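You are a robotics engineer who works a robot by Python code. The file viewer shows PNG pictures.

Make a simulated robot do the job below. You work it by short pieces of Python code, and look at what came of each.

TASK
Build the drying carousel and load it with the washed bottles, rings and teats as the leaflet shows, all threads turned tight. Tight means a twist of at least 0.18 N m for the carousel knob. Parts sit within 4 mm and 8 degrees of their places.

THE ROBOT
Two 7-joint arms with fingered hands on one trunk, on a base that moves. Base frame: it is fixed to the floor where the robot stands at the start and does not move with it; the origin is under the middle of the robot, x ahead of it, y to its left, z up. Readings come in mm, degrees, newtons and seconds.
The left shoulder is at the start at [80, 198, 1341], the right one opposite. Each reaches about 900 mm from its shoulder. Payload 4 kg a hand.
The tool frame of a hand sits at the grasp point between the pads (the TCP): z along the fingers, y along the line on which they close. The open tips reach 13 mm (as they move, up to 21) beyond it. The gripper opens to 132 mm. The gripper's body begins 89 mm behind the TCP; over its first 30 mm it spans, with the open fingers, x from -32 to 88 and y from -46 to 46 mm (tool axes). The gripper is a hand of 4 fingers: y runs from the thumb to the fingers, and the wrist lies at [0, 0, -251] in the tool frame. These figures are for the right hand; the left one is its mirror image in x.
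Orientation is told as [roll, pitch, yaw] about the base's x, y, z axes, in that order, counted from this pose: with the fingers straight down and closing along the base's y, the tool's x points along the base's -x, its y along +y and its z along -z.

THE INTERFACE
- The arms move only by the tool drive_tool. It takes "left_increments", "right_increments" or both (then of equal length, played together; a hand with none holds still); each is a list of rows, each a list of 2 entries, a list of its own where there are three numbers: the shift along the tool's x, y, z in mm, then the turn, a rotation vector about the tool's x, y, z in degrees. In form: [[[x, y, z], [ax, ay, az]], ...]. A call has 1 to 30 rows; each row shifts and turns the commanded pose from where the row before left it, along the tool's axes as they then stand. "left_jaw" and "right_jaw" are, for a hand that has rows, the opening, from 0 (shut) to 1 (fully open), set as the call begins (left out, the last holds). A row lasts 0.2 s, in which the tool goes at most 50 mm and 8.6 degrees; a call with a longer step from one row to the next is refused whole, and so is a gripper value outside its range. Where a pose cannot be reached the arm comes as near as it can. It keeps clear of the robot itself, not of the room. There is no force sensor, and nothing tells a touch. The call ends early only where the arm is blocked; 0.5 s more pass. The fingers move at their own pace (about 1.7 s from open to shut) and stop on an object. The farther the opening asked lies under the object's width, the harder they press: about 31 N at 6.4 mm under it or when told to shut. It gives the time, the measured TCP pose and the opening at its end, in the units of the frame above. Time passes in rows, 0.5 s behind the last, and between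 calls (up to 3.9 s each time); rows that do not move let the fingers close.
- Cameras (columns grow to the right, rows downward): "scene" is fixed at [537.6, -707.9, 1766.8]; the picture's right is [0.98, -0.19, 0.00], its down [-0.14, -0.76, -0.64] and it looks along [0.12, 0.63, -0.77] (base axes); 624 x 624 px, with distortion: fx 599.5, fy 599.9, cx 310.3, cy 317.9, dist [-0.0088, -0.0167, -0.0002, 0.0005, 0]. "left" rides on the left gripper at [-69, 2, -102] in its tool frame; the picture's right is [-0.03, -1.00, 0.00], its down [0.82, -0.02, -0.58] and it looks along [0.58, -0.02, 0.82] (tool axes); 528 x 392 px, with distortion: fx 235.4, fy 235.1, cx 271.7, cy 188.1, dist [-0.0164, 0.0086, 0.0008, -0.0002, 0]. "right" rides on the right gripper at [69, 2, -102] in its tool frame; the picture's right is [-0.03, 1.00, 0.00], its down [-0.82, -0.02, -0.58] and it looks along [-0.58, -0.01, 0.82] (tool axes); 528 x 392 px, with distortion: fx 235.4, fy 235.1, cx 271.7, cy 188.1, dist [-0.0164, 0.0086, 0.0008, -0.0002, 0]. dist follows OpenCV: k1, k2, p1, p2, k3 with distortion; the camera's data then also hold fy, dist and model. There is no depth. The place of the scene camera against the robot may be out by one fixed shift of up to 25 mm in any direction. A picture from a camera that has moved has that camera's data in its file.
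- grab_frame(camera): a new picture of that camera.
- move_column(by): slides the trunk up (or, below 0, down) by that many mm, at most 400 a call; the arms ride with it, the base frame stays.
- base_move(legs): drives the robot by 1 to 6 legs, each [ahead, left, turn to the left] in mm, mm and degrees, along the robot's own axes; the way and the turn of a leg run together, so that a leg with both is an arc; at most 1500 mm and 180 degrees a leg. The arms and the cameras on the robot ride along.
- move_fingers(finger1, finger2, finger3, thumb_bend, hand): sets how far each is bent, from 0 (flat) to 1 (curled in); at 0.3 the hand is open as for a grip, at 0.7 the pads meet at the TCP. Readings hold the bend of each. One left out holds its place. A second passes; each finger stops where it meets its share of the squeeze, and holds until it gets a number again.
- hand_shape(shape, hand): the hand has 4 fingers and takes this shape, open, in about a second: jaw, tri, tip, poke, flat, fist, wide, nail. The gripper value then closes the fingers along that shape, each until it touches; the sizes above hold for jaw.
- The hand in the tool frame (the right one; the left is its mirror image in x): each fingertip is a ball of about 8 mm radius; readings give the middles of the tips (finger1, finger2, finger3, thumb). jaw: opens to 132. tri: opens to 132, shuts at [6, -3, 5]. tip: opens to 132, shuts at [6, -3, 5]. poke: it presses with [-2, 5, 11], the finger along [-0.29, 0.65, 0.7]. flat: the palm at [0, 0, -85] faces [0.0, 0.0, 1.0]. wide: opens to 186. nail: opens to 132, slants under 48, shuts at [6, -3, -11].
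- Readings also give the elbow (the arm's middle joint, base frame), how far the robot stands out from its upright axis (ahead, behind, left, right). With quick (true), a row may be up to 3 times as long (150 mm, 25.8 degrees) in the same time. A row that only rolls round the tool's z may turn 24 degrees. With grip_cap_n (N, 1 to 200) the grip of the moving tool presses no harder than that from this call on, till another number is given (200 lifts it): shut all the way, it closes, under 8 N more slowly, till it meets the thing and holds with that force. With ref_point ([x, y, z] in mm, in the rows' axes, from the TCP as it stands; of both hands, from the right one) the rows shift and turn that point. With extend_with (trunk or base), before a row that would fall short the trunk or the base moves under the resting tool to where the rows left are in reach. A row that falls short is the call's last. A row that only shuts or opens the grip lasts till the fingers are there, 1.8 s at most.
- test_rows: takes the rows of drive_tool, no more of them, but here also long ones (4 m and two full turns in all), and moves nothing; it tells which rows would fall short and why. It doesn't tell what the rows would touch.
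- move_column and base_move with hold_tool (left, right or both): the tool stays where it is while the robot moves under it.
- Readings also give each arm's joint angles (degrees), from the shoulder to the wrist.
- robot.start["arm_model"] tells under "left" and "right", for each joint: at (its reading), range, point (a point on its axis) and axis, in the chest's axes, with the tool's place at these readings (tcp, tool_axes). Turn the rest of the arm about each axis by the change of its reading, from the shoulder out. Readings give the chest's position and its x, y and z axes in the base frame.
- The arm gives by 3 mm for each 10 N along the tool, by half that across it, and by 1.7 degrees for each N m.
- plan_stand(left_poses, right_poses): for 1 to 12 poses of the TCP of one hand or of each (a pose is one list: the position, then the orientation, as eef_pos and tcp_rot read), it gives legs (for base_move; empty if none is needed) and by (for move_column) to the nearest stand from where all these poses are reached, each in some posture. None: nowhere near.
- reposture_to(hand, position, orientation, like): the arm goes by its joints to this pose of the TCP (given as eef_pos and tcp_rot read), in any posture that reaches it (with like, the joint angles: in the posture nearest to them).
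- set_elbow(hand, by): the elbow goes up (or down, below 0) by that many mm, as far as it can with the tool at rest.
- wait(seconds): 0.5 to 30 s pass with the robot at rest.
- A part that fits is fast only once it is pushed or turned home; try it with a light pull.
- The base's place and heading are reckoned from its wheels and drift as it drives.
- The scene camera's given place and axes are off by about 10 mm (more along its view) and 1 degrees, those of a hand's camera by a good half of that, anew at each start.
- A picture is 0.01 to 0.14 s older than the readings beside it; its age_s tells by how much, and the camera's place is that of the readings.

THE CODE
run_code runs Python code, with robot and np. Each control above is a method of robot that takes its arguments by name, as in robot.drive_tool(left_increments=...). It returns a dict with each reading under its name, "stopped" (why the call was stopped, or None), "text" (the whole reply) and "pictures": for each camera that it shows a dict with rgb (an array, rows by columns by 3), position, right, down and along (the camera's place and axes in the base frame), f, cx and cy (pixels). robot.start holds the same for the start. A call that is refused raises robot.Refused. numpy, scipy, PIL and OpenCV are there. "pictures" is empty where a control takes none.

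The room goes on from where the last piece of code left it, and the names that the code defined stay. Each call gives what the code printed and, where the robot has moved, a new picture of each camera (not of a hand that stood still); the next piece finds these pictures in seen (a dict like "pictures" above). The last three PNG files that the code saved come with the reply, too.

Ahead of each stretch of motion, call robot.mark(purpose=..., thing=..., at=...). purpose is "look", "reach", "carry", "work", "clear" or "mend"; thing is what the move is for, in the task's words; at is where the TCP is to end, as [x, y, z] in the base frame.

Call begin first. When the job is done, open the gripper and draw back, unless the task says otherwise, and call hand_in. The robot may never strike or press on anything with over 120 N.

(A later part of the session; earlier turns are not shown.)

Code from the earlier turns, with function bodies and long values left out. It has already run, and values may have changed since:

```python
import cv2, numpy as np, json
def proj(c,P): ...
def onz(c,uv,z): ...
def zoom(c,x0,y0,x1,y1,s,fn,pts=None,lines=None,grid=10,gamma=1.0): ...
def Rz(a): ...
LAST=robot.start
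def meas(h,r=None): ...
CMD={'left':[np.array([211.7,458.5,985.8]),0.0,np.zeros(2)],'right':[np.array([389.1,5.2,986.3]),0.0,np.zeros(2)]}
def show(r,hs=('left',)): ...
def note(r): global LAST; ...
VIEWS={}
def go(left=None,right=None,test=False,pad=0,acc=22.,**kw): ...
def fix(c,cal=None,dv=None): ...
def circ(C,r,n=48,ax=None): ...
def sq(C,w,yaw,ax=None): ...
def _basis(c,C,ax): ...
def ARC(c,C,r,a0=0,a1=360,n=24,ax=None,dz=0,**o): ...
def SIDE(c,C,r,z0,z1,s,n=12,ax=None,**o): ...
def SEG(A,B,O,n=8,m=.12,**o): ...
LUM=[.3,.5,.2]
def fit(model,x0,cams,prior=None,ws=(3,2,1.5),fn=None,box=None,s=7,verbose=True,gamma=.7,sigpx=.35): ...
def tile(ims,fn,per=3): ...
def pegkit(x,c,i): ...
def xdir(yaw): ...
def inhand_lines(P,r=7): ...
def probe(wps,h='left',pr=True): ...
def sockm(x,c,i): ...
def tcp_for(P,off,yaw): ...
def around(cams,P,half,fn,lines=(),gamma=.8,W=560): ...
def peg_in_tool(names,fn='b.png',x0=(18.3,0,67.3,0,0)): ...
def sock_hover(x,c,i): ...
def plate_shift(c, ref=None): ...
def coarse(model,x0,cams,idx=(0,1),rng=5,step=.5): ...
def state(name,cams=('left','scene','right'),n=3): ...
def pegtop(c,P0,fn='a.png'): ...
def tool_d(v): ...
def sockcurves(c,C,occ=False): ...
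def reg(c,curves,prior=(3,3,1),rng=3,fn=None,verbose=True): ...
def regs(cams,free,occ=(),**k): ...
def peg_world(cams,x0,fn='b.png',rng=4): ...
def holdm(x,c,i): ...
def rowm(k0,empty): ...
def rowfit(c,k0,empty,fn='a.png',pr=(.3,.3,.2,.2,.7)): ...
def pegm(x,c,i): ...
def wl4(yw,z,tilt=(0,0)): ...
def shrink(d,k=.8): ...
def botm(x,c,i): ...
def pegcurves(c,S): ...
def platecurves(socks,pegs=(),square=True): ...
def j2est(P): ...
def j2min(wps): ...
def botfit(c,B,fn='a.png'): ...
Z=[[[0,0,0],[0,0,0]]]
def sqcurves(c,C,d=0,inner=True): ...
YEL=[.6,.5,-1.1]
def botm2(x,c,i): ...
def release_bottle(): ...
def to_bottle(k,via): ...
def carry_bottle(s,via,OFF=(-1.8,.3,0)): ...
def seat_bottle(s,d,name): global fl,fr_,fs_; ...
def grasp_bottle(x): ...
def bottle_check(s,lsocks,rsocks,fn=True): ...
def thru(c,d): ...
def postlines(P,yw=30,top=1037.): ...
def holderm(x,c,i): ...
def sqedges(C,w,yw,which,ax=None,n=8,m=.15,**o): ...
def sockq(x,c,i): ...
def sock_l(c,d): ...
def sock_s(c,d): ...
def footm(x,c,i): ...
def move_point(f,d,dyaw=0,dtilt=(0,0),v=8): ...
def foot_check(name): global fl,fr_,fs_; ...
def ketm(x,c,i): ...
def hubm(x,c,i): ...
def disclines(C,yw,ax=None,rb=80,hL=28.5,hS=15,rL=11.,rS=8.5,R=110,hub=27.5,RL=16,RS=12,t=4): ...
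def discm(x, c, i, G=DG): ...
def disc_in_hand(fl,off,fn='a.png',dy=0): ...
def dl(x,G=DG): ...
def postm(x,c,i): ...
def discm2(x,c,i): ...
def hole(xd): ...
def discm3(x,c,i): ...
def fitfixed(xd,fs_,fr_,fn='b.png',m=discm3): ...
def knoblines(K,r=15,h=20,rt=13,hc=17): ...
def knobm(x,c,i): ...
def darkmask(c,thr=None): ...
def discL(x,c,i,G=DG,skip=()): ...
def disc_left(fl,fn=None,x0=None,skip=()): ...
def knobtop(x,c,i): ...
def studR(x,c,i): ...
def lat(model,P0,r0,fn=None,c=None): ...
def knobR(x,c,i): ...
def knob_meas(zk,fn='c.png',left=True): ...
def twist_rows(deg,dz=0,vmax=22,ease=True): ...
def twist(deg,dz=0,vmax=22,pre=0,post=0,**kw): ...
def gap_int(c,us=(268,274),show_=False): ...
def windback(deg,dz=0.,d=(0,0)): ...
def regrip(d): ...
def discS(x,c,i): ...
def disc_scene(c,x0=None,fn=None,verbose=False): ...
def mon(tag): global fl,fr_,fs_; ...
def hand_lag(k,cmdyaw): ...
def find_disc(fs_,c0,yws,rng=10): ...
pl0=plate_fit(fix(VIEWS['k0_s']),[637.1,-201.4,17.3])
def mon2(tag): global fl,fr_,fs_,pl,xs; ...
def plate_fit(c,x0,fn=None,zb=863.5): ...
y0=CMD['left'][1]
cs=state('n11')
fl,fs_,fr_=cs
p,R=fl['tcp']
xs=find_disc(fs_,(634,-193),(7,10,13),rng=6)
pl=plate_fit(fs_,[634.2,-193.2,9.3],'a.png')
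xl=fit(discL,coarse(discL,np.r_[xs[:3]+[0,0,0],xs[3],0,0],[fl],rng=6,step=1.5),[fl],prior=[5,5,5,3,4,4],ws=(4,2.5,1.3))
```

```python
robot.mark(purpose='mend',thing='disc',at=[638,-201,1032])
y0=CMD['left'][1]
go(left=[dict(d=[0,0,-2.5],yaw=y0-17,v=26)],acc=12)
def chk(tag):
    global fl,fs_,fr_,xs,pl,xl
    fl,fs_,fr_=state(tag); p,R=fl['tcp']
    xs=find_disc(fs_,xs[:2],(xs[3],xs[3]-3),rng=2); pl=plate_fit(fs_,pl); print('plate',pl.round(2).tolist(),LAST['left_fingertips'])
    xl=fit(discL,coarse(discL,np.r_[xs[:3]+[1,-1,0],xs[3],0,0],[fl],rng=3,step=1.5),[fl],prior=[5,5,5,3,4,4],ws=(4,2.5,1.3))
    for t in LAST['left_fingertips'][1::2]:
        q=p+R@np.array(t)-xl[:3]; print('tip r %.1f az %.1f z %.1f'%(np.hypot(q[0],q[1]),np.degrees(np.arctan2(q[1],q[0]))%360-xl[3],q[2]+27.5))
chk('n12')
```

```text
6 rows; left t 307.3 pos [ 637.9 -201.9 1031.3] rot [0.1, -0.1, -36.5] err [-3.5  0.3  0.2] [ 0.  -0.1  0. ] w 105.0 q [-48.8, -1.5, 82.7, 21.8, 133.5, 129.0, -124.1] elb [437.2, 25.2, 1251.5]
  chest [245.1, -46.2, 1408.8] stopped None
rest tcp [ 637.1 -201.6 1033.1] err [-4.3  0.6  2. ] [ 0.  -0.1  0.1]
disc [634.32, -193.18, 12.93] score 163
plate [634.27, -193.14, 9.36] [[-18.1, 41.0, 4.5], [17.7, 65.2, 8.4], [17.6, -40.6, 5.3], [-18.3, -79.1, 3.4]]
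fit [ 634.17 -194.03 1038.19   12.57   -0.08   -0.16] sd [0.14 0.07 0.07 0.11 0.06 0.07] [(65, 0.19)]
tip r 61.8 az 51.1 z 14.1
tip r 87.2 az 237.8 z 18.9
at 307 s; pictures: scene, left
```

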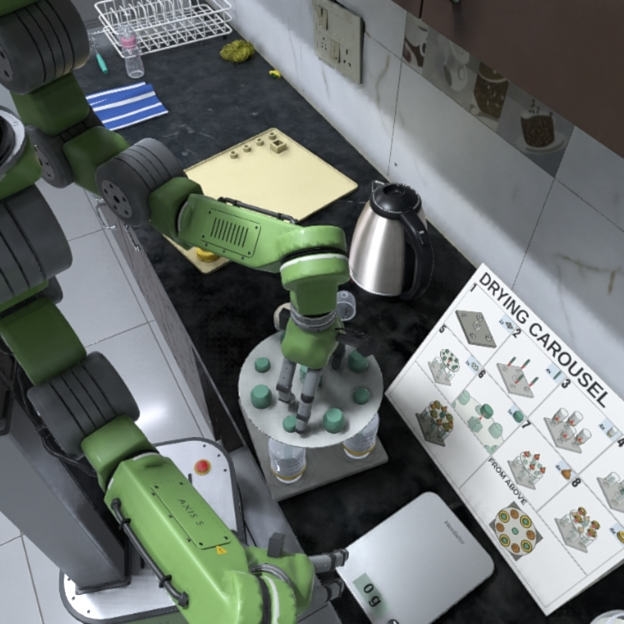

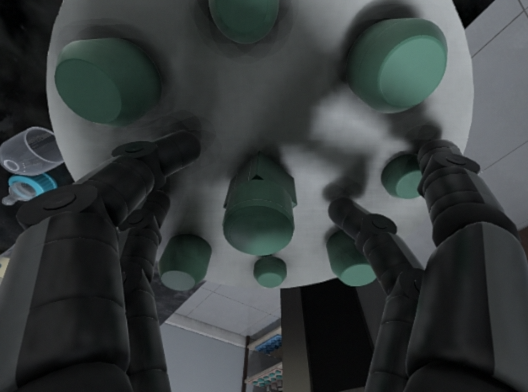

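```python
go(left=[dict(d=[0,0,-1],yaw=CMD['left'][1]-5,v=12)],acc=10); chk('n13')
```

```text
3 rows; left t 308.3 pos [ 637.8 -201.7 1032.9] rot [0.0, 0.0, -41.2] err [-3.6  0.5  2.8] [0.  0.  0.3] w 112.3 q [-48.7, -1.6, 83.2, 21.1, 134.0, 128.5, -128.7] elb [433.0, 28.9, 1254.1]
  chest [244.3, -45.2, 1409.3] stopped None
rest tcp [ 636.  -200.5 1033. ] err [-5.4  1.7  2.9] [ 0.1 -0.   0.4]
disc [634.38, -192.96, 12.68] score 146
plate [634.29, -193.14, 9.36] [[-18.1, 41.0, 4.5], [18.0, 63.8, 9.4], [17.6, -40.6, 5.3], [-19.1, -86.0, 0.5]]
fit [ 633.84 -193.79 1038.64   12.39    0.09   -0.13] sd [0.16 0.08 0.06 0.12 0.06 0.08] [(65, 0.19)]
tip r 61.4 az 47.7 z 12.6
tip r 93.1 az 232.2 z 21.2
at 308 s; pictures: scene, left
```

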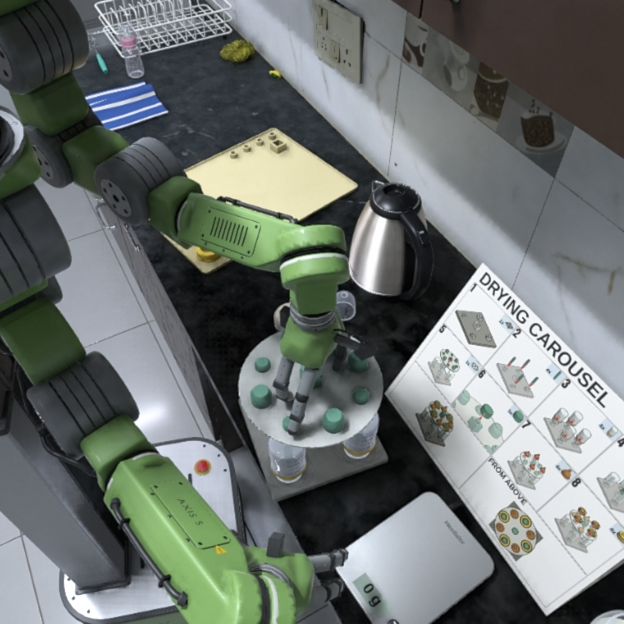

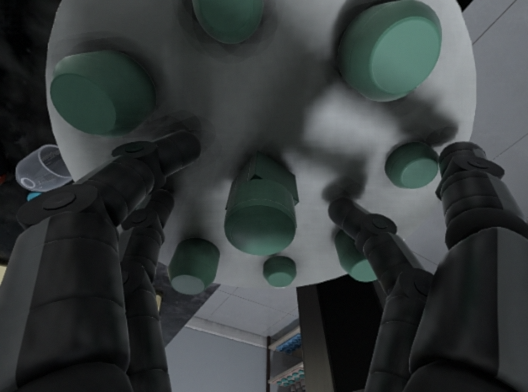

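```python
p,R=fl['tcp']; h=R.T@(xl[:3]-p); print('hub in tool',h)
r=note(robot.move_fingers(finger1=0.3,finger2=0.5,finger3=0.3,thumb_bend=0.17,hand='left')); print(r['left_fingertips'])
go(left=[dict(d=tool_d([h[0],h[1],0])*.8+[0,0,1],yaw=CMD['left'][1]-3,v=12)],acc=10,pad=1)
def chk(tag):
    global fl,fs_,fr_,xs,pl,xl
    fl,fs_,fr_=state(tag); p,R=fl['tcp']
    xs=find_disc(fs_,xs[:2],(xs[3],xs[3]-3),rng=2); pl=plate_fit(fs_,pl); print('plate',pl.round(2).tolist(),LAST['left_fingertips'])
    xl=fit(discL,coarse(discL,np.r_[xs[:3]+[1,-1,0],xs[3],0,0],[fl],rng=3,step=1.5),[fl],prior=[5,5,5,3,4,4],ws=(4,2.5,1.3)); print('hub in tool',R.T@(xl[:3]-p))
    for t in LAST['left_fingertips']:
        q=p+R@np.array(t)-xl[:3]; print('tip r %.1f az %.1f z %.1f'%(np.hypot(q[0],q[1]),np.degrees(np.arctan2(q[1],q[0]))%360-xl[3],q[2]+27.5))
chk('n14')
```

```text
hub in tool [ 6.1  3.6 -5.6]
[[-17.8, 59.6, 6.7], [18.7, 62.2, 6.9], [17.6, -55.4, 6.6], [-17.7, -90.4, -3.2]]
4 rows; left t 310.9 pos [ 635.9 -196.4 1032.4] rot [0.2, 0.3, -44.4] err [-3.8  0.4  1.3] [0.4 0.1 0.1] w 142.0 q [-48.5, -2.8, 84.6, 20.7, 133.8, 128.7, -132.1] elb [430.6, 33.5, 1250.7]
  chest [245.5, -45.5, 1410.1] stopped None
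rest tcp [ 635.4 -196.4 1032.2] err [-4.4  0.4  1.1] [0.2 0.1 0.1]
disc [634.23, -193.1, 12.58] score 147
plate [634.26, -193.14, 9.36] [[-17.9, 67.6, 7.9], [17.9, 62.0, 3.3], [17.8, -68.8, 6.5], [-17.9, -88.9, -1.7]]
fit [ 634.42 -194.47 1037.77   12.43    0.04   -0.18] sd [0.1  0.08 0.06 0.07 0.06 0.06] [(63, 0.23)]
hub in tool [ 2.   0.7 -5.5]
tip r 69.8 az 16.6 z 14.1
tip r 63.3 az 47.7 z 18.8
tip r 71.3 az 200.3 z 15.4
tip r 91.8 az 225.7 z 23.4
at 311 s; pictures: scene, left
```

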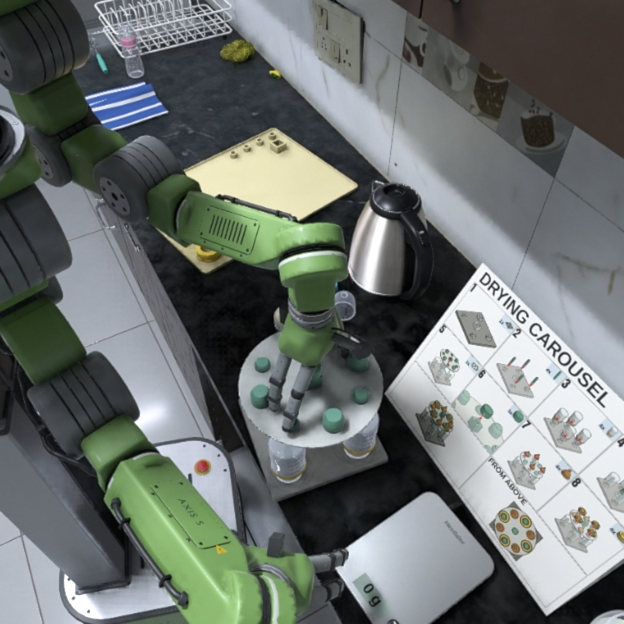

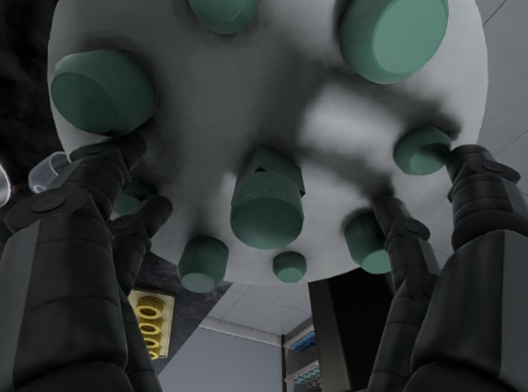

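```python
go(left=[dict(d=tool_d([1.,0,0]),yaw=CMD['left'][1]-7,v=12)],acc=10); chk('n15')
```

```text
4 rows; left t 312.2 pos [ 635.2 -196.5 1032.2] rot [0.0, 0.1, -50.5] err [-3.8 -0.4  1.1] [0.1 0.1 1. ] w 147.1 q [-48.5, -3.3, 85.7, 19.7, 134.0, 128.1, -138.0] elb [428.8, 34.2, 1257.7]
  chest [244.7, -43.1, 1410.0] stopped None
rest tcp [ 635.8 -194.3 1032.3] err [-3.2  1.8  1.2] [ 0.3 -0.1  0.8]
disc [633.93, -193.2, 9.53] score 153
plate [634.28, -193.15, 9.35] [[-18.5, 74.7, 4.3], [18.9, 63.5, 0.4], [17.7, -78.1, 3.0], [-18.6, -85.9, -1.6]]
fit [ 635.11 -193.99 1037.54    9.41    0.04   -0.38] sd [0.1  0.1  0.07 0.08 0.07 0.06] [(56, 0.26)]
hub in tool [ 0.7 -0.3 -5.3]
tip r 77.5 az 15.5 z 18.2
tip r 66.4 az 45.8 z 22.2
tip r 79.6 az 197.6 z 18.9
tip r 87.7 az 222.6 z 23.4
at 312 s; pictures: scene, left
```

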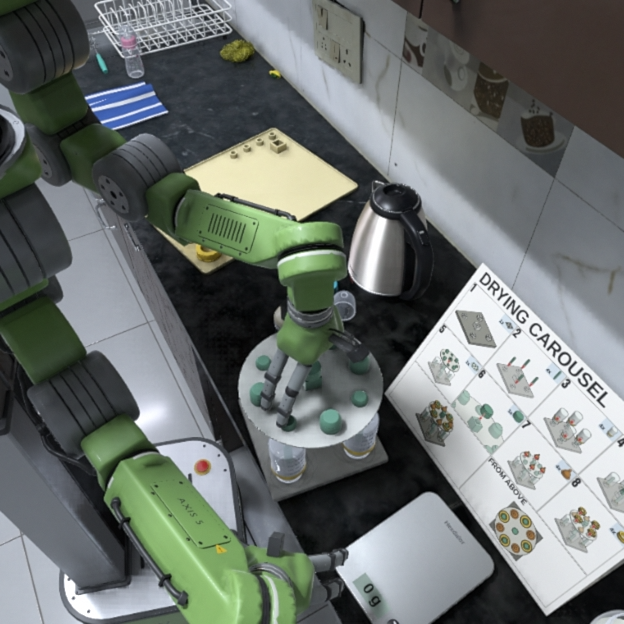

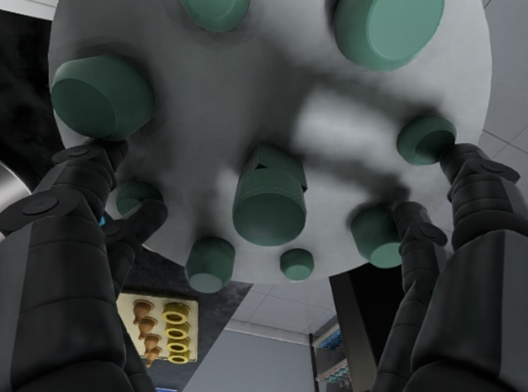

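```python
robot.mark(purpose='clear',thing='disc',at=[636,-195,1085])
y0=CMD['left'][1]
go(left=[dict(d=[0,0,4],yaw=y0+4,v=20,r=6),dict(d=[0,0,50],yaw=y0+6,v=30)])
fl,fs_,fr_=state('n16')
xs=find_disc(fs_,xs[:2],(10,),rng=2); pl=plate_fit(fs_,pl); print('plate',pl.round(2).tolist(),LAST['left_fingertips'],CMD['left'])
zoom(fr_,180,130,380,340,5,'c.png',gamma=.8)
f0=fix(VIEWS['k0_s']); zoom(f0,130,165,260,270,8,'a.png')
print(LAST['trunk travel left (down, up)'])
```

```text
4 rows; left t 313.4 pos [ 634.7 -196.5 1086.5] rot [0.0, -0.1, -45.3] err [-4.3 -0.4  1.4] [-0.1 -0.1  0.2] w 146.3 q [-48.7, -0.8, 92.1, 16.2, 128.2, 137.0, -138.5] elb [432.7, 30.4, 1282.6]
  chest [245.9, -45.5, 1409.0] stopped None
rest tcp [ 634.  -196.7 1086.7] err [-5.1 -0.6  1.6] [ 0.1 -0.1  0.2]
disc [634.07, -193.41, 10.24] score 189
plate [634.3, -193.13, 9.37] [[-17.1, 73.3, 5.1], [17.9, 65.8, -2.9], [18.2, -73.9, 4.9], [-18.9, -87.7, -2.6]] [array([ 639. , -196.1, 1085.1]), np.float64(-405.5), array([0., 0.])]
[-819.0, 21.0]
at 313 s; pictures: scene, left, c.png, a.png
```

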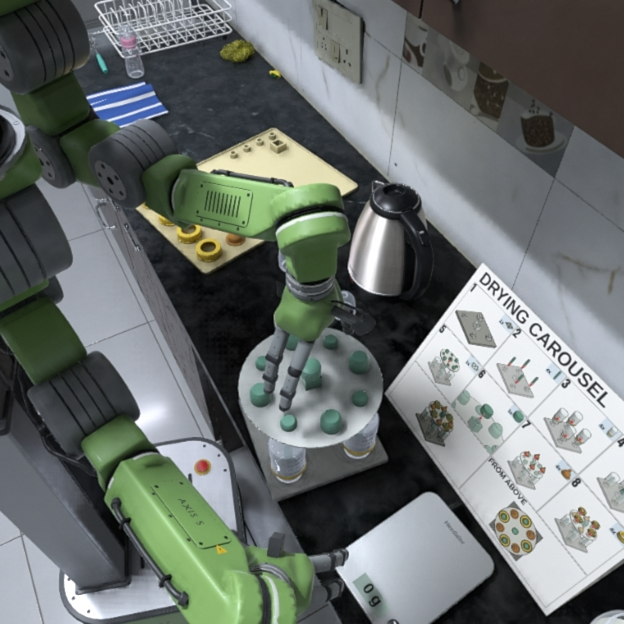

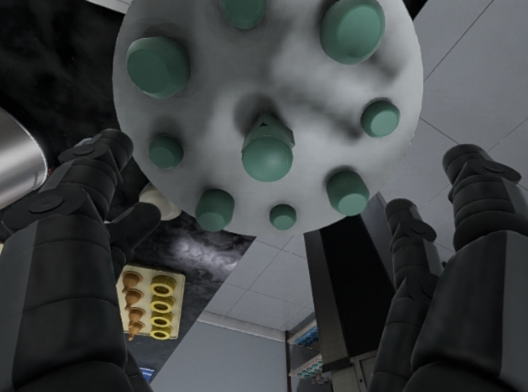

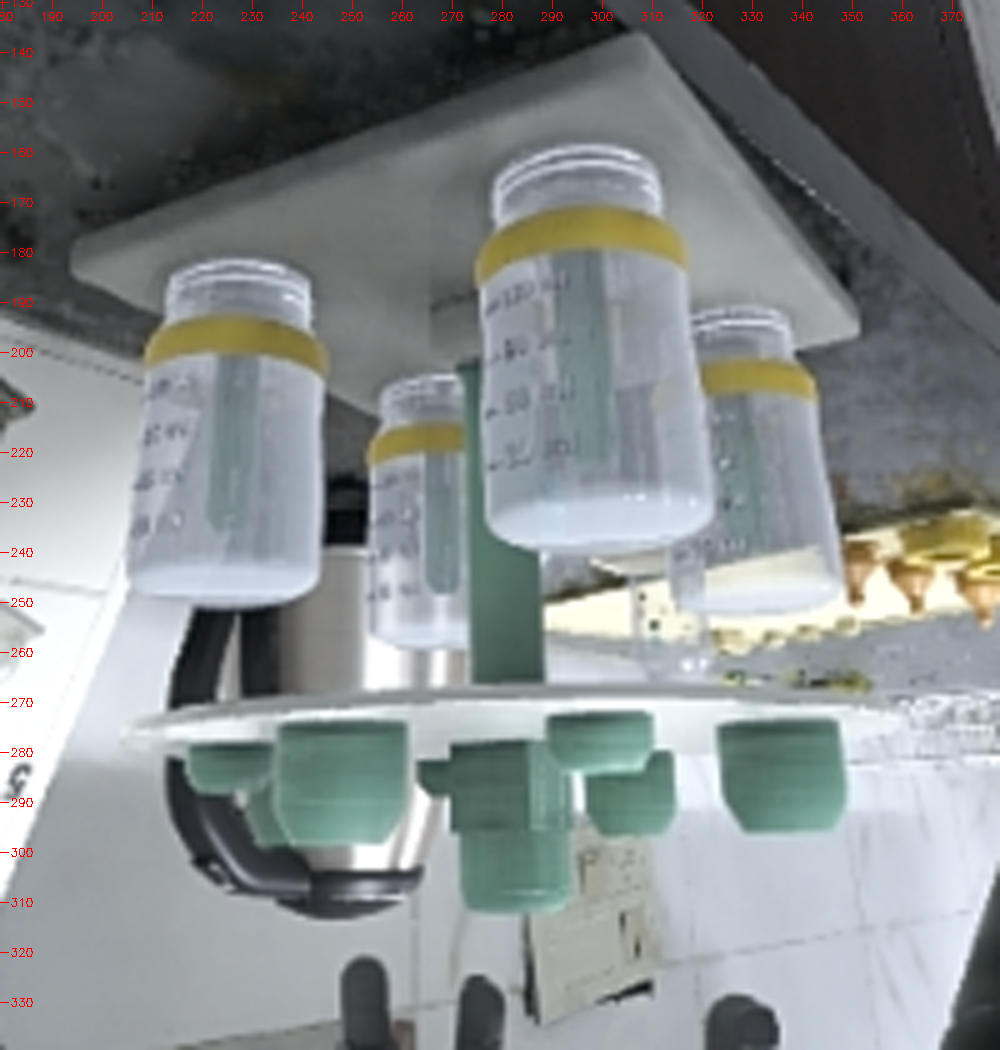

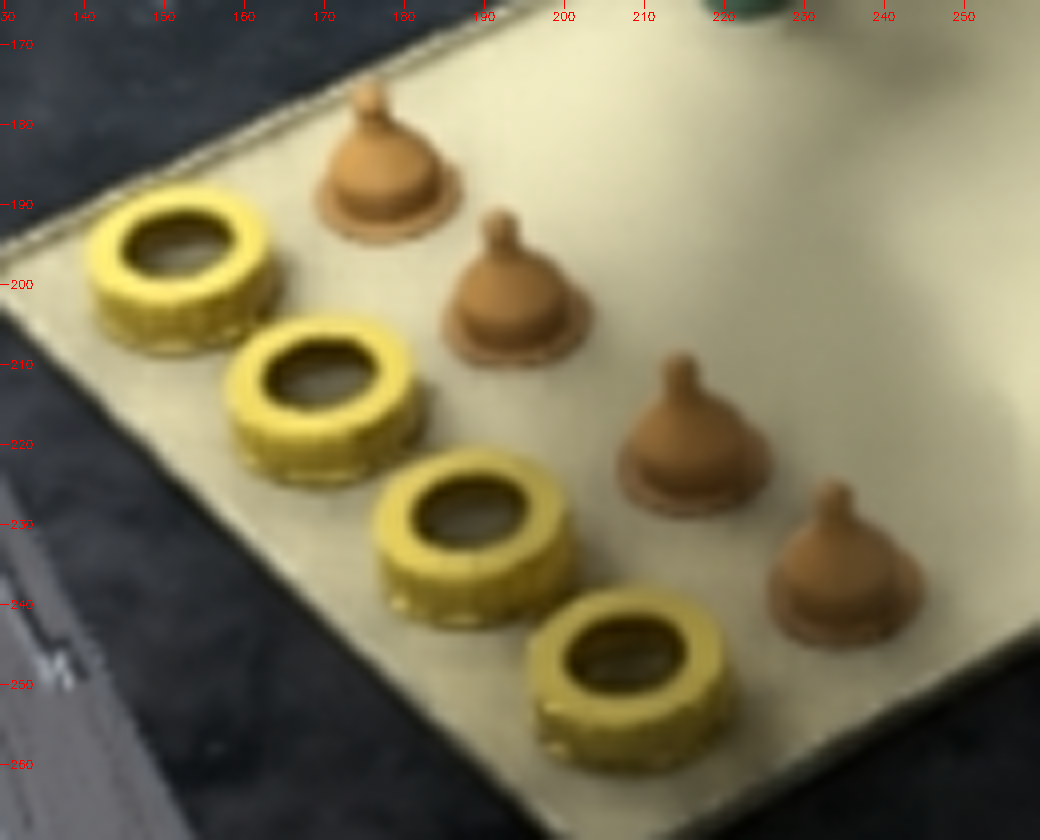

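```python
DC=np.array([634.1,-193.4,1011.3]); DY=10.2
def boss(k,C=None,yw=None):
    C=DC if C is None else C; a=np.radians((DY if yw is None else yw)+45*k); return np.array(C)+80*np.array([np.cos(a),np.sin(a),0])
def ringm(x,c,i):
    C=np.array([x[0],x[1],864.]); h=x[2]
    return [ARC(c,C,x[3],95,265,16,dz=h,chan=YEL,sign=-1,mag=5),ARC(c,C,x[4],0,360,20,dz=h,chan=LUM,sign=1,mag=15),ARC(c,C,x[3],-70,70,12,dz=0,chan=LUM,sign=1,mag=8)]
RG={}
for k,uv in dict(r1=(151.7,195),r2=(169.6,211.3),r3=(188.3,228.5),r4=(207.7,246.3)).items():
    P=onz(f0,uv,882); x=fit(ringm,[P[0],P[1],18,26,16.5],[f0],prior=[4,4,3,2,2],ws=(1.6,1.2),fn='a.png'); RG[k]=x
def teatm(x,c,i):
    C=np.array([x[0],x[1],864.]); return [ARC(c,C,x[2],-100,100,20,dz=.5,chan=LUM,sign=1,mag=6),ARC(c,C,4.6,100,260,6,dz=x[3],chan=LUM,sign=1,mag=6)]
TT={}
for k,P in dict(t1=(449.4,508.4),t2=(483.4,442.5),t3=(528,369),t4=(563.7,307.4)).items():
    TT[k]=fit(teatm,[P[0],P[1],20.5,34],[f0],prior=[4,4,2,3],ws=(1.6,1.2),fn='b.png')
sh=np.array([70,60,0.])
for nm,pts in dict(far=[(boss(7)+[-15,10,75],-35),(boss(7)+[-15,10,30],-35),(boss(6)+[0,0,70],10),(boss(6)+[0,0,20],10),(boss(0)+[0,0,70],-80),(boss(0)+[0,0,20],-80)],
                   tray=[([660,100,1010],-30),([440,520,930],-60),([440,520,890],-60),([389,475,880],-60),([503,275,930],-60),([503,275,880],-60)]).items():
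    wps=[dict(p=np.array(P)+sh,yaw=ph-180) for P,ph in pts]
    print(nm); go(left=wps,test=True); print([round(float(j2est(np.array([w['p']]))[0][0])) for w in wps])
```

```text
fit [388.96 471.26  21.45  26.66  16.25] sd [0.29 0.93 0.83 0.6  0.25] [(48, 0.14)]
fit [427.05 404.77  21.22  26.2   16.28] sd [0.24 0.67 0.7  0.36 0.24] [(47, 0.11)]
fit [464.96 338.24  21.14  26.06  16.26] sd [0.22 0.66 0.7  0.32 0.21] [(42, 0.05)]
fit [502.45 272.54  21.32  26.17  16.38] sd [0.21 0.66 0.75 0.32 0.22] [(46, 0.09)]
fit [449.42 507.28  22.15  35.27] sd [0.31 0.73 0.38 3.  ] [(21, 0.08)]
fit [482.94 442.08  22.38  37.49] sd [0.26 0.66 0.32 0.79] [(26, 0.09)]
fit [527.97 368.04  22.32  37.6 ] sd [0.26 0.61 0.36 0.79] [(26, 0.09)]
fit [563.92 306.33  21.94  34.24] sd [0.25 0.54 0.3  0.91] [(25, 0.06)]
far
44 rows; every row is in reach
left fingertips at the last pose, as now bent (base frame): [[704.0, -114.0, 1028.0], [718.0, -148.0, 1036.0], [856.0, -124.0, 1028.0], [862.0, -86.0, 1035.0]]
[17, 24, 17, 25, 16, 24]
tray
44 rows; every row is in reach
left fingertips at the last pose, as now bent (base frame): [[497.0, 315.0, 877.0], [522.0, 288.0, 885.0], [643.0, 357.0, 877.0], [636.0, 395.0, 884.0]]
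[-12, 19, 25, 7, -30, -23]
at 313 s; pictures: scene, a.png, b.png
```

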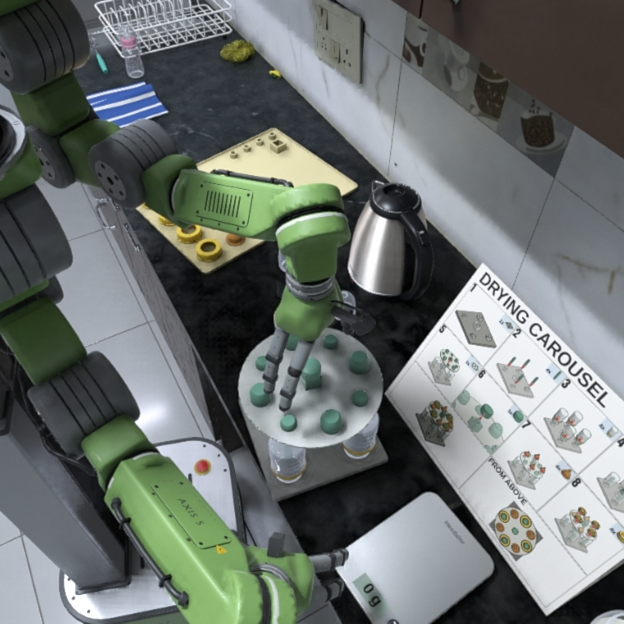

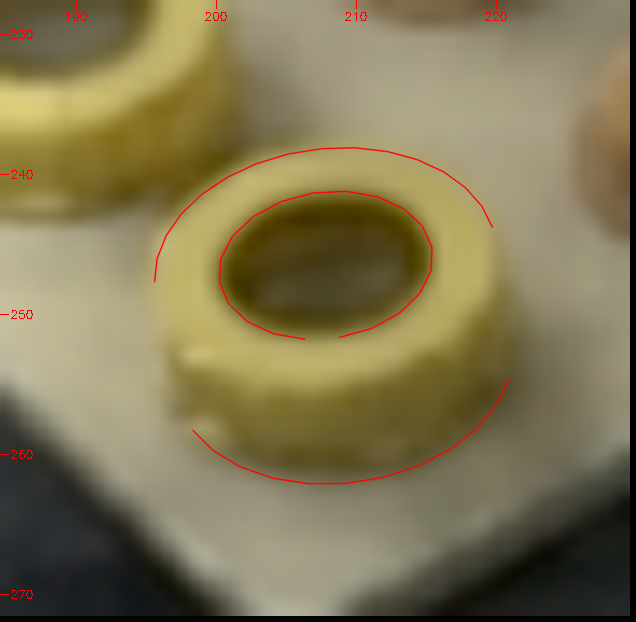

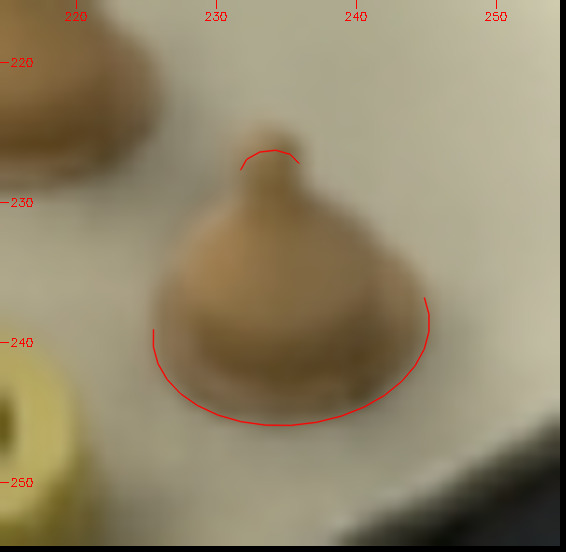

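```python
robot.mark(purpose='reach',thing='teat',at=[555,322,925])
b0=np.array(LAST['robot x, y, heading']); pm0={h:meas(h) for h in('left','right')}
r=note(robot.base_move(legs=[[-70,-60,0]])); print(r['text'])
b1=np.array(r['robot x, y, heading']); dth=b1[2]-b0[2]
for h in('left','right'):
    c=CMD[h][0]; c=Rz(dth)@(c-[b0[0],b0[1],0])+[b1[0],b1[1],0]; CMD[h][0]=c; CMD[h][1]+=dth
show(r,('left','right'))
fl,fs_,fr_=state('t0')
xl=fit(discL,coarse(discL,np.r_[DC+[0,0,27.5],DY,0,0],[fl],rng=6,step=1.5),[fl],prior=[5,5,5,3,4,4],ws=(4,2.5,1.3),fn='a.png')
```

```text
time: 315.2
left_eef_pos: [562.3, -259.2, 1087.0]
left_tcp_rot: [0.3, -0.1, -45.3]
left_grip_width: 146.5
left_shape: fingers
left_bend: [0.3, 0.35, 0.3, 0.24]
left_fingertips: [[-17.1, 73.3, 5.1], [17.9, 65.8, -2.9], [18.2, -73.9, 4.9], [-17.9, -87.1, -1.6]]
left_joint angles: [-48.6, -0.7, 92.0, 16.1, 128.2, 137.0, -138.6]
left_elbow: [362.3, -28.9, 1282.6]
right_eef_pos: [478.2, -500.0, 983.0]
right_tcp_rot: [-0.3, -30.1, 69.4]
right_grip_width: 131.7
right_shape: jaw
right_bend: [0.3, 0.3, 0.3, 0.3]
right_fingertips: [[18.0, 73.8, 5.2], [-18.2, 74.0, 3.6], [-17.5, -74.7, 5.4], [18.0, -74.3, 5.1]]
right_joint angles: [60.1, -34.9, 84.8, 48.7, 138.0, 156.8, -99.1]
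right_elbow: [280.2, -347.8, 1193.1]
trunk travel left (down, up): [-819.0, 21.0]
robot x, y, heading: [176.8, -104.8, 0.2]
stands out: [466.0, 275.0, 288.0, 577.0]
chest position: [172.2, -107.5, 1410.0]
chest axes: [[1.0, 0.0012, 0.0012], [-0.0012, 1.0, 0.0039], [-0.0012, -0.0039, 1.0]]
left t 315.2 pos [ 562.3 -259.2 1087. ] rot [0.3, -0.1, -45.3] err [-8.8  1.7  1.9] [ 0.1 -0.3  0.4] w 146.5 q [-48.6, -0.7, 92.0, 16.1, 128.2, 137.0, -138.6] elb [362.3, -28.9, 1282.6]
right t 315.2 pos [ 478.2 -500.   983. ] rot [-0.3, -30.1, 69.4] err [-3.7  1.4 -3.2] [-0.  -0.4 -0.1] w 131.7 q [60.1, -34.9, 84.8, 48.7, 138.0, 156.8, -99.1] elb [280.2, -347.8, 1193.1]
  chest [172.2, -107.5, 1410.0] stopped None
rest tcp [ 560.9 -258.7 1086. ] err [-10.2   2.2   0.9] [ 0.3 -0.1  0.4]
fit [ 635.02 -191.51 1036.76   10.1    -0.42   -0.24] sd [0.15 0.14 0.13 0.11 0.1  0.12] [(88, 0.24)]
at 315 s; pictures: scene, right, left, a.png
```

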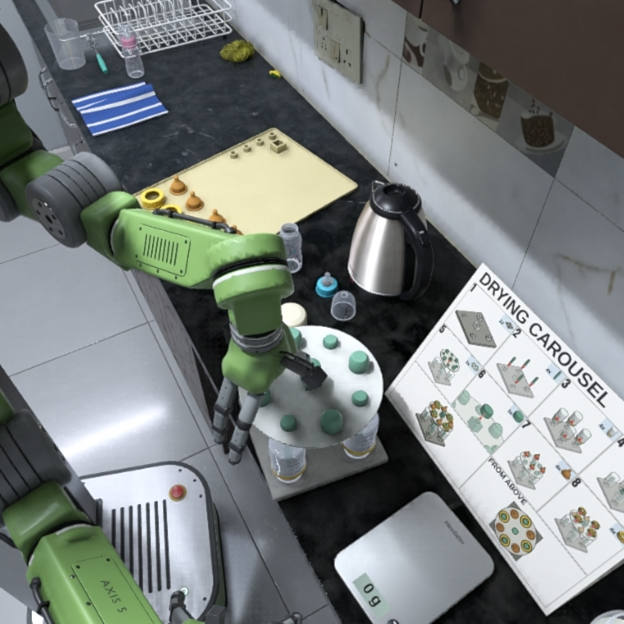

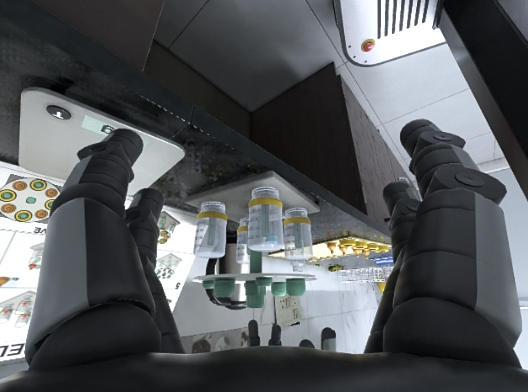

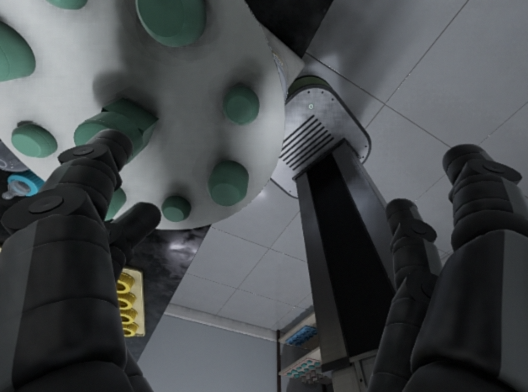

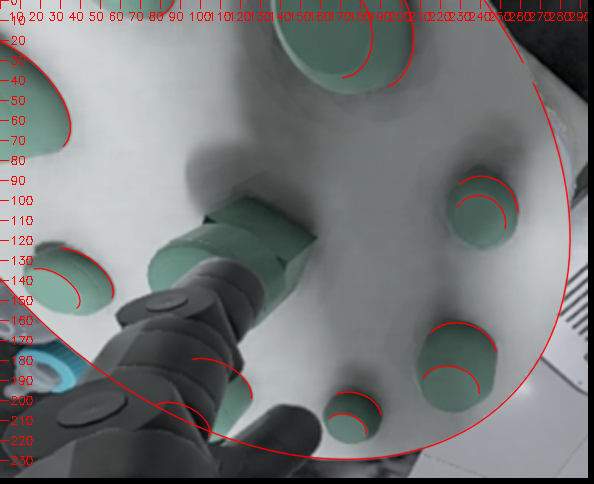

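```python
CMD['left'][0]=CMD['left'][0]+[-6,1.5,0]; CMD['left'][1]+=.3
RO=np.array([1.,1.8,0])     # readings minus scene frame at this stand
ERR=np.array([-3,.8,1.5])    # usual arm error
def teat_tcp(k,z,ph=-35): return tcp_for(np.r_[TT[k][:2],z]+RO,[18,0,0],ph-180)-ERR
T=teat_tcp('t4',932); print(T)
robot.mark(purpose='reach',thing='teat',at=[float(v) for v in T+ERR-[0,0,31]])
wps=[dict(p=[590,-80,1088],yaw=-345,v=44,r=50),dict(p=[600,120,1010],yaw=-280,v=44,r=60),dict(p=T+[2,-4,28],yaw=-220,v=44,r=22),dict(p=T,yaw=-215,v=25)]
print(j2min(wps)); assert j2min(wps)[0]>-35
go(left=wps,left_jaw=0.23,grip_cap_n=12)
fl,fs_,fr_=state('t1')
def teatlines(C,ax=None):
    A=np.eye(3) if ax is None else ax
    return [circ(np.array(C)+A@[0,0,h],r,48,ax) for r,h in ((21,0),(16,2),(16,10),(5,26),(5,35))]
zoom(fl,170,90,380,290,5,'a.png',lines=[proj(fl,l) for l in teatlines(np.r_[TT['t4'][:2],864]+RO)],gamma=.8); print(LAST['left_fingertips'])
zoom(fl,0,0,528,392,2,'b.png',gamma=.8,grid=50)
```

```text
[553.2 317.7 930.5]
(np.float64(-35.0), array([ 595.,   17., 1050.]))
Traceback (most recent call last):
  File "code164", line 8, in <module>
    print(j2min(wps)); assert j2min(wps)[0]>-35
                              ^^^^^^^^^^^^^^^^^
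AssertionError
at 315 s; pictures: none, as the robot has not moved
```

```python
wps=[dict(p=[622,-70,1086],yaw=-345,v=42,r=50),dict(p=[622,100,1008],yaw=-285,v=40,r=60),dict(p=T+[3,-5,30],yaw=-220,v=44,r=22),dict(p=T,yaw=-215,v=25)]
print(j2min(wps)); assert j2min(wps)[0]>-33
go(left=wps,left_jaw=0.23,grip_cap_n=12)
fl,fs_,fr_=state('t1')
def teatlines(C,ax=None):
    A=np.eye(3) if ax is None else ax
    return [circ(np.array(C)+A@[0,0,h],r,48,ax) for r,h in ((21,0),(16,2),(16,10),(5,26),(5,35))]
zoom(fl,200,120,350,250,7,'a.png',lines=[proj(fl,l) for l in teatlines(np.r_[TT['t4'][:2],864]+RO)],gamma=.8); print(LAST['left_fingertips'])
zoom(fl,0,0,528,392,2,'b.png',gamma=.8,grid=50)
```

```text
(np.float64(-26.1), array([ 622.,    6., 1051.]))
28 rows; left t 321.8 pos [553.8 319.2 931.6] rot [0.0, -0.1, 144.8] err [0.6 1.5 1.1] [ 0.1  0.1 -0.2] w 31.1 q [36.7, -18.8, 52.8, 71.9, 130.2, 134.0, -31.7] elb [309.2, 137.0, 1134.7]
  chest [175.6, -101.8, 1413.4] stopped None
rest tcp [553.4 318.9 931.1] err [0.2 1.3 0.6] [ 0.1  0.1 -0.2]
[[-17.8, 23.2, 5.0], [18.7, 23.0, 5.3], [18.3, -23.2, 5.7], [-17.7, -24.2, 4.7]]
at 322 s; pictures: scene, right, left, a.png, b.png
```

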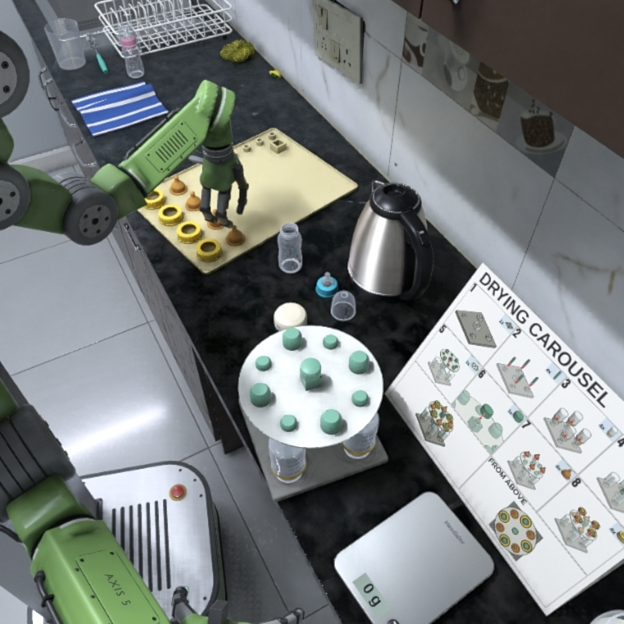

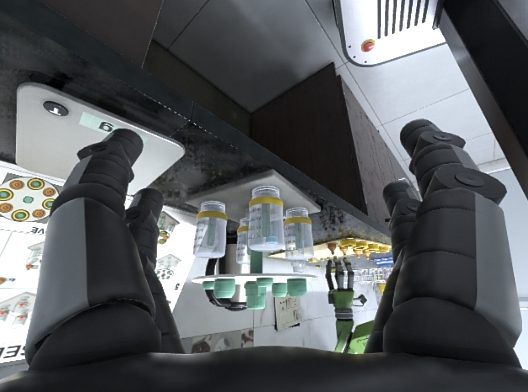

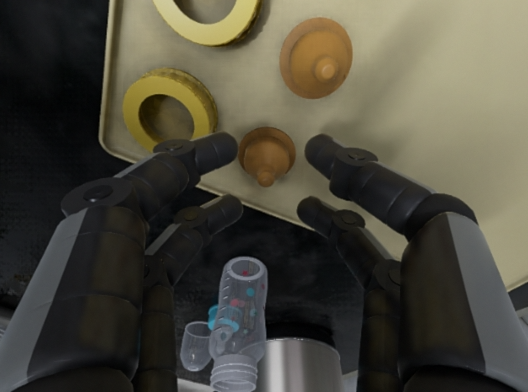

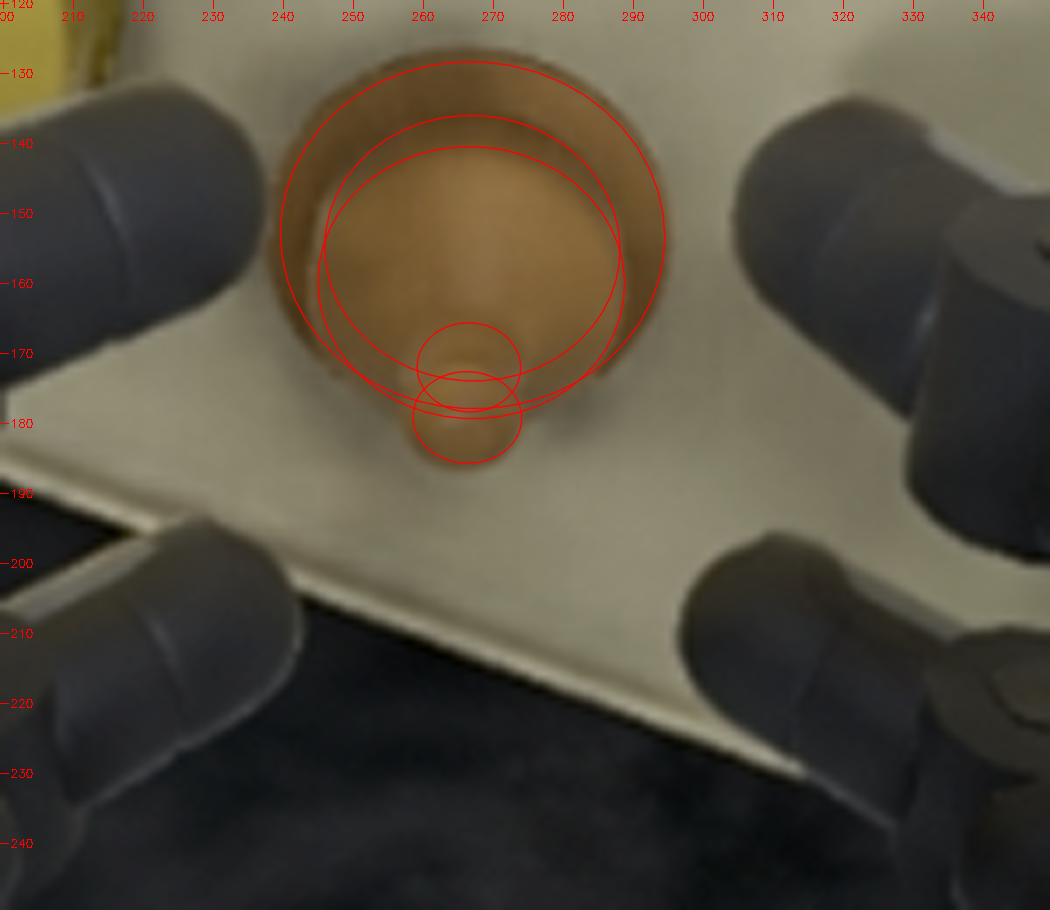

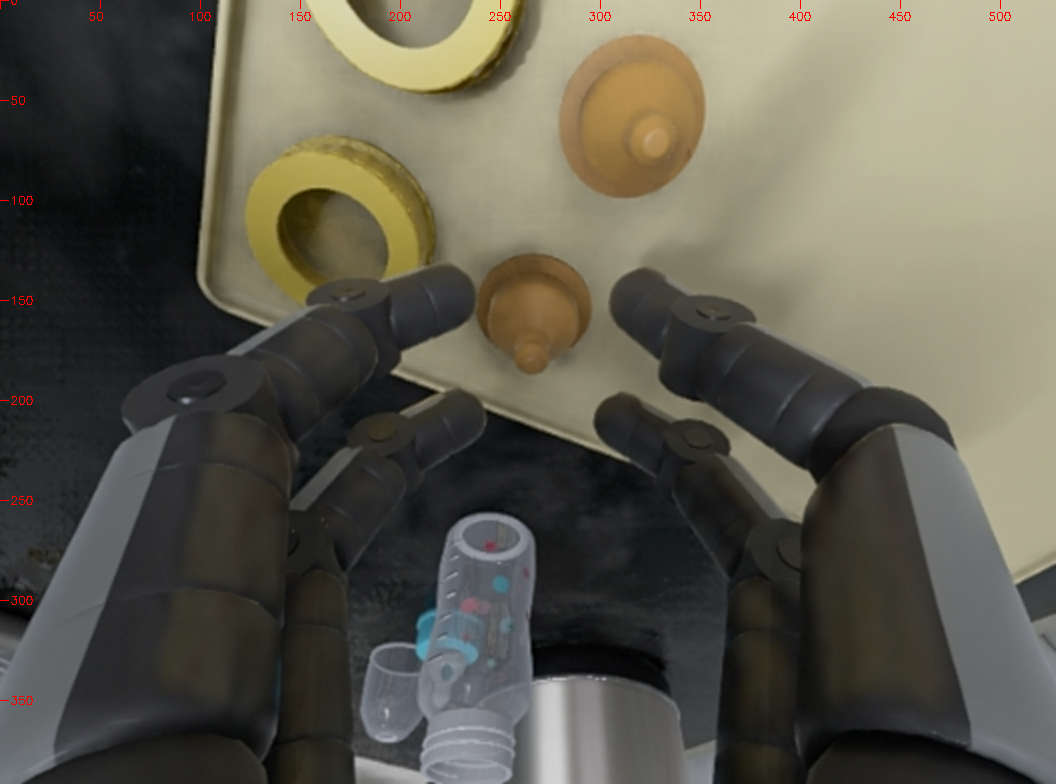

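```python
ORG=[1,0,-1]
def BALL(c,P,r,a0=0,a1=360,n=16,**o):
    d=P-c['position']; d/=np.linalg.norm(d); e1=np.array([0,0,1.])-d*d[2]; e1/=np.linalg.norm(e1); e2=np.cross(d,e1)
    t=np.radians(np.linspace(a0,a1,n)); rad=np.outer(np.cos(t),e1)+np.outer(np.sin(t),e2); return dict(P=P+r*rad,T=np.cross(d,rad),O=rad,**o)
def teatL(x,c,i,a=115):
    C=np.array(x[:3]); return [ARC(c,C,x[3],-a,a,30,dz=1,chan=ORG,sign=-1,mag=5),BALL(c,C+[0,0,x[4]],5.3,-85,85,12,chan=ORG,sign=-1,mag=4)]
x=fit(teatL,np.r_[TT['t4'][:2]+RO[:2],864,22,35],[fl],prior=[3,3,.1,1,2],ws=(3,2,1.5),fn='a.png'); p,R=fl['tcp']; print('teat in tool',R.T@(x[:3]-p))
x3=fit(lambda x,c,i:[ARC(c,np.array(x[:3]),x[3],0,360,40,dz=1,chan=ORG,sign=-1,mag=5)],np.r_[TT['t3'][:2]+RO[:2],864,22],[fl],prior=[3,3,.1,1],ws=(3,2,1.5))
zoom(fl,270,10,365,105,9,'b.png',lines=[proj(fl,l) for l in [circ(x3[:3]+[0,0,35],5.3),circ(x3[:3]+[0,0,39],3)]])
def ringL(x,c,i):
    C=np.array(x[:3]); return [ARC(c,C,x[4],0,360,40,dz=x[3],chan=YEL,sign=-1,mag=4,minout=20),ARC(c,C,x[5],0,360,30,dz=x[3],chan=LUM,sign=1,mag=10),ARC(c,C,x[4]+.3,-60,60,16,dz=0,chan=YEL,sign=-1,mag=4)]
xr=fit(ringL,np.r_[RG['r4'][:2]+RO[:2],864,21,26,16.3],[fl],prior=[3,3,.1,2,1,1],ws=(3,2,1.5),fn='c.png')
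```

```text
fit [564.45 307.85 864.    22.01  33.82] sd [0.14 0.12 0.1  0.1  0.32] [(42, 0.19)]
teat in tool [15.6  2.7 67.1]
fit [528.41 368.79 864.    22.11] sd [0.06 0.05 0.1  0.04] [(40, 0.11)]
fit [503.34 276.51 864.    22.42  25.61  16.42] sd [0.07 0.21 0.1  0.39 0.11 0.08] [(66, 0.2)]
at 322 s; pictures: a.png, b.png, c.png
```

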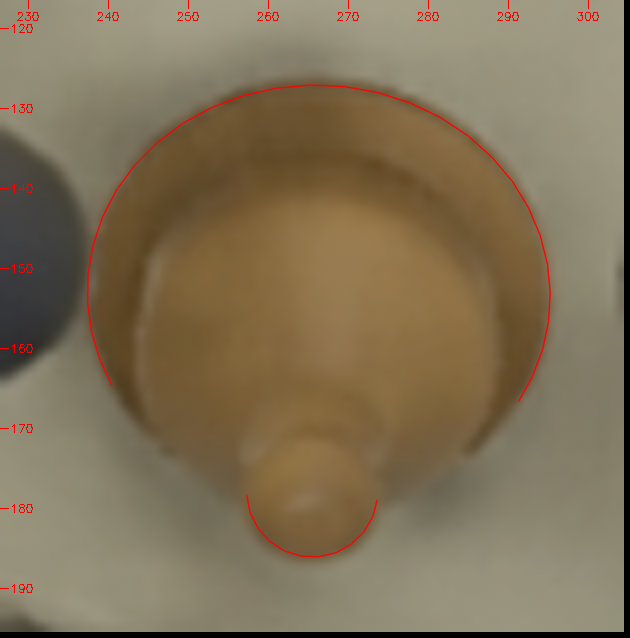

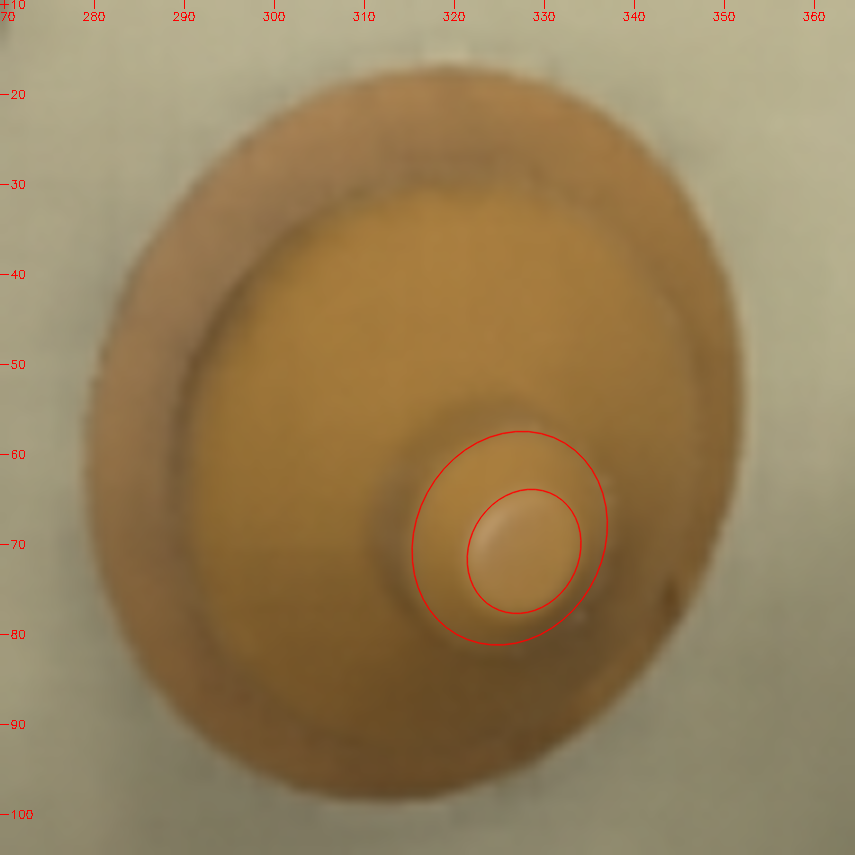

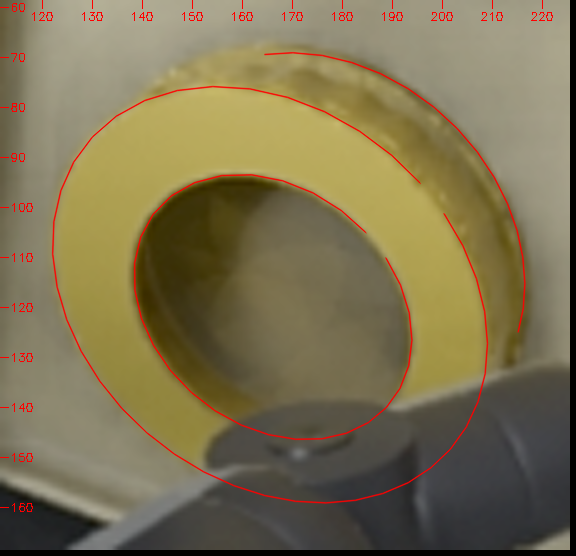

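```python
def teatL(x,c,i,a=115):
    C=np.array(x[:3]); return [ARC(c,C,22,-a,a,30,dz=1,chan=ORG,sign=-1,mag=5,minout=50),BALL(c,C+[0,0,33.8],5.3,-85,85,12,chan=ORG,sign=-1,mag=4)]
def teat_in_tool(P0,zs=.1,fn=None):
    p,R=fl['tcp']; x=fit(teatL,coarse(teatL,P0,[fl],rng=3,step=1.5),[fl],prior=[3,3,zs],ws=(3,2,1.5),fn=fn); o=R.T@(x-p); print('teat in tool',o); return x,o
o=R.T@(x[:3]-p)
go(left=[dict(d=shrink(tool_d([o[0]-18.2,o[1],0]),.5)+[0,0,-12],v=14,r=6),dict(d=[0,0,-(o[2]-38-12)],v=12)])
fl,fs_,fr_=state('t2'); x,o=teat_in_tool(x[:3],2,'a.png'); print(LAST['left_fingertips'])
```

```text
3 rows; left t 322.8 pos [550.9 319.3 903.3] rot [0.0, -0.1, 144.8] err [0.9 2.3 1.9] [ 0.1  0.1 -0.2] w 31.1 q [37.0, -18.4, 48.9, 70.7, 135.3, 126.2, -27.0] elb [306.1, 134.9, 1132.5]
  chest [174.7, -102.4, 1416.2] stopped None
rest tcp [549.3 320.4 902.6] err [-0.7  3.3  1.2] [ 0.1 -0.  -0.2]
fit [564.56 309.57 863.63] sd [0.17 0.14 0.35] [(42, 0.21)]
teat in tool [18.7  0.1 39. ]
[[-17.8, 23.2, 5.0], [18.7, 23.0, 5.3], [18.3, -23.2, 5.7], [-17.7, -24.2, 4.7]]
at 323 s; pictures: scene, left, a.png
```

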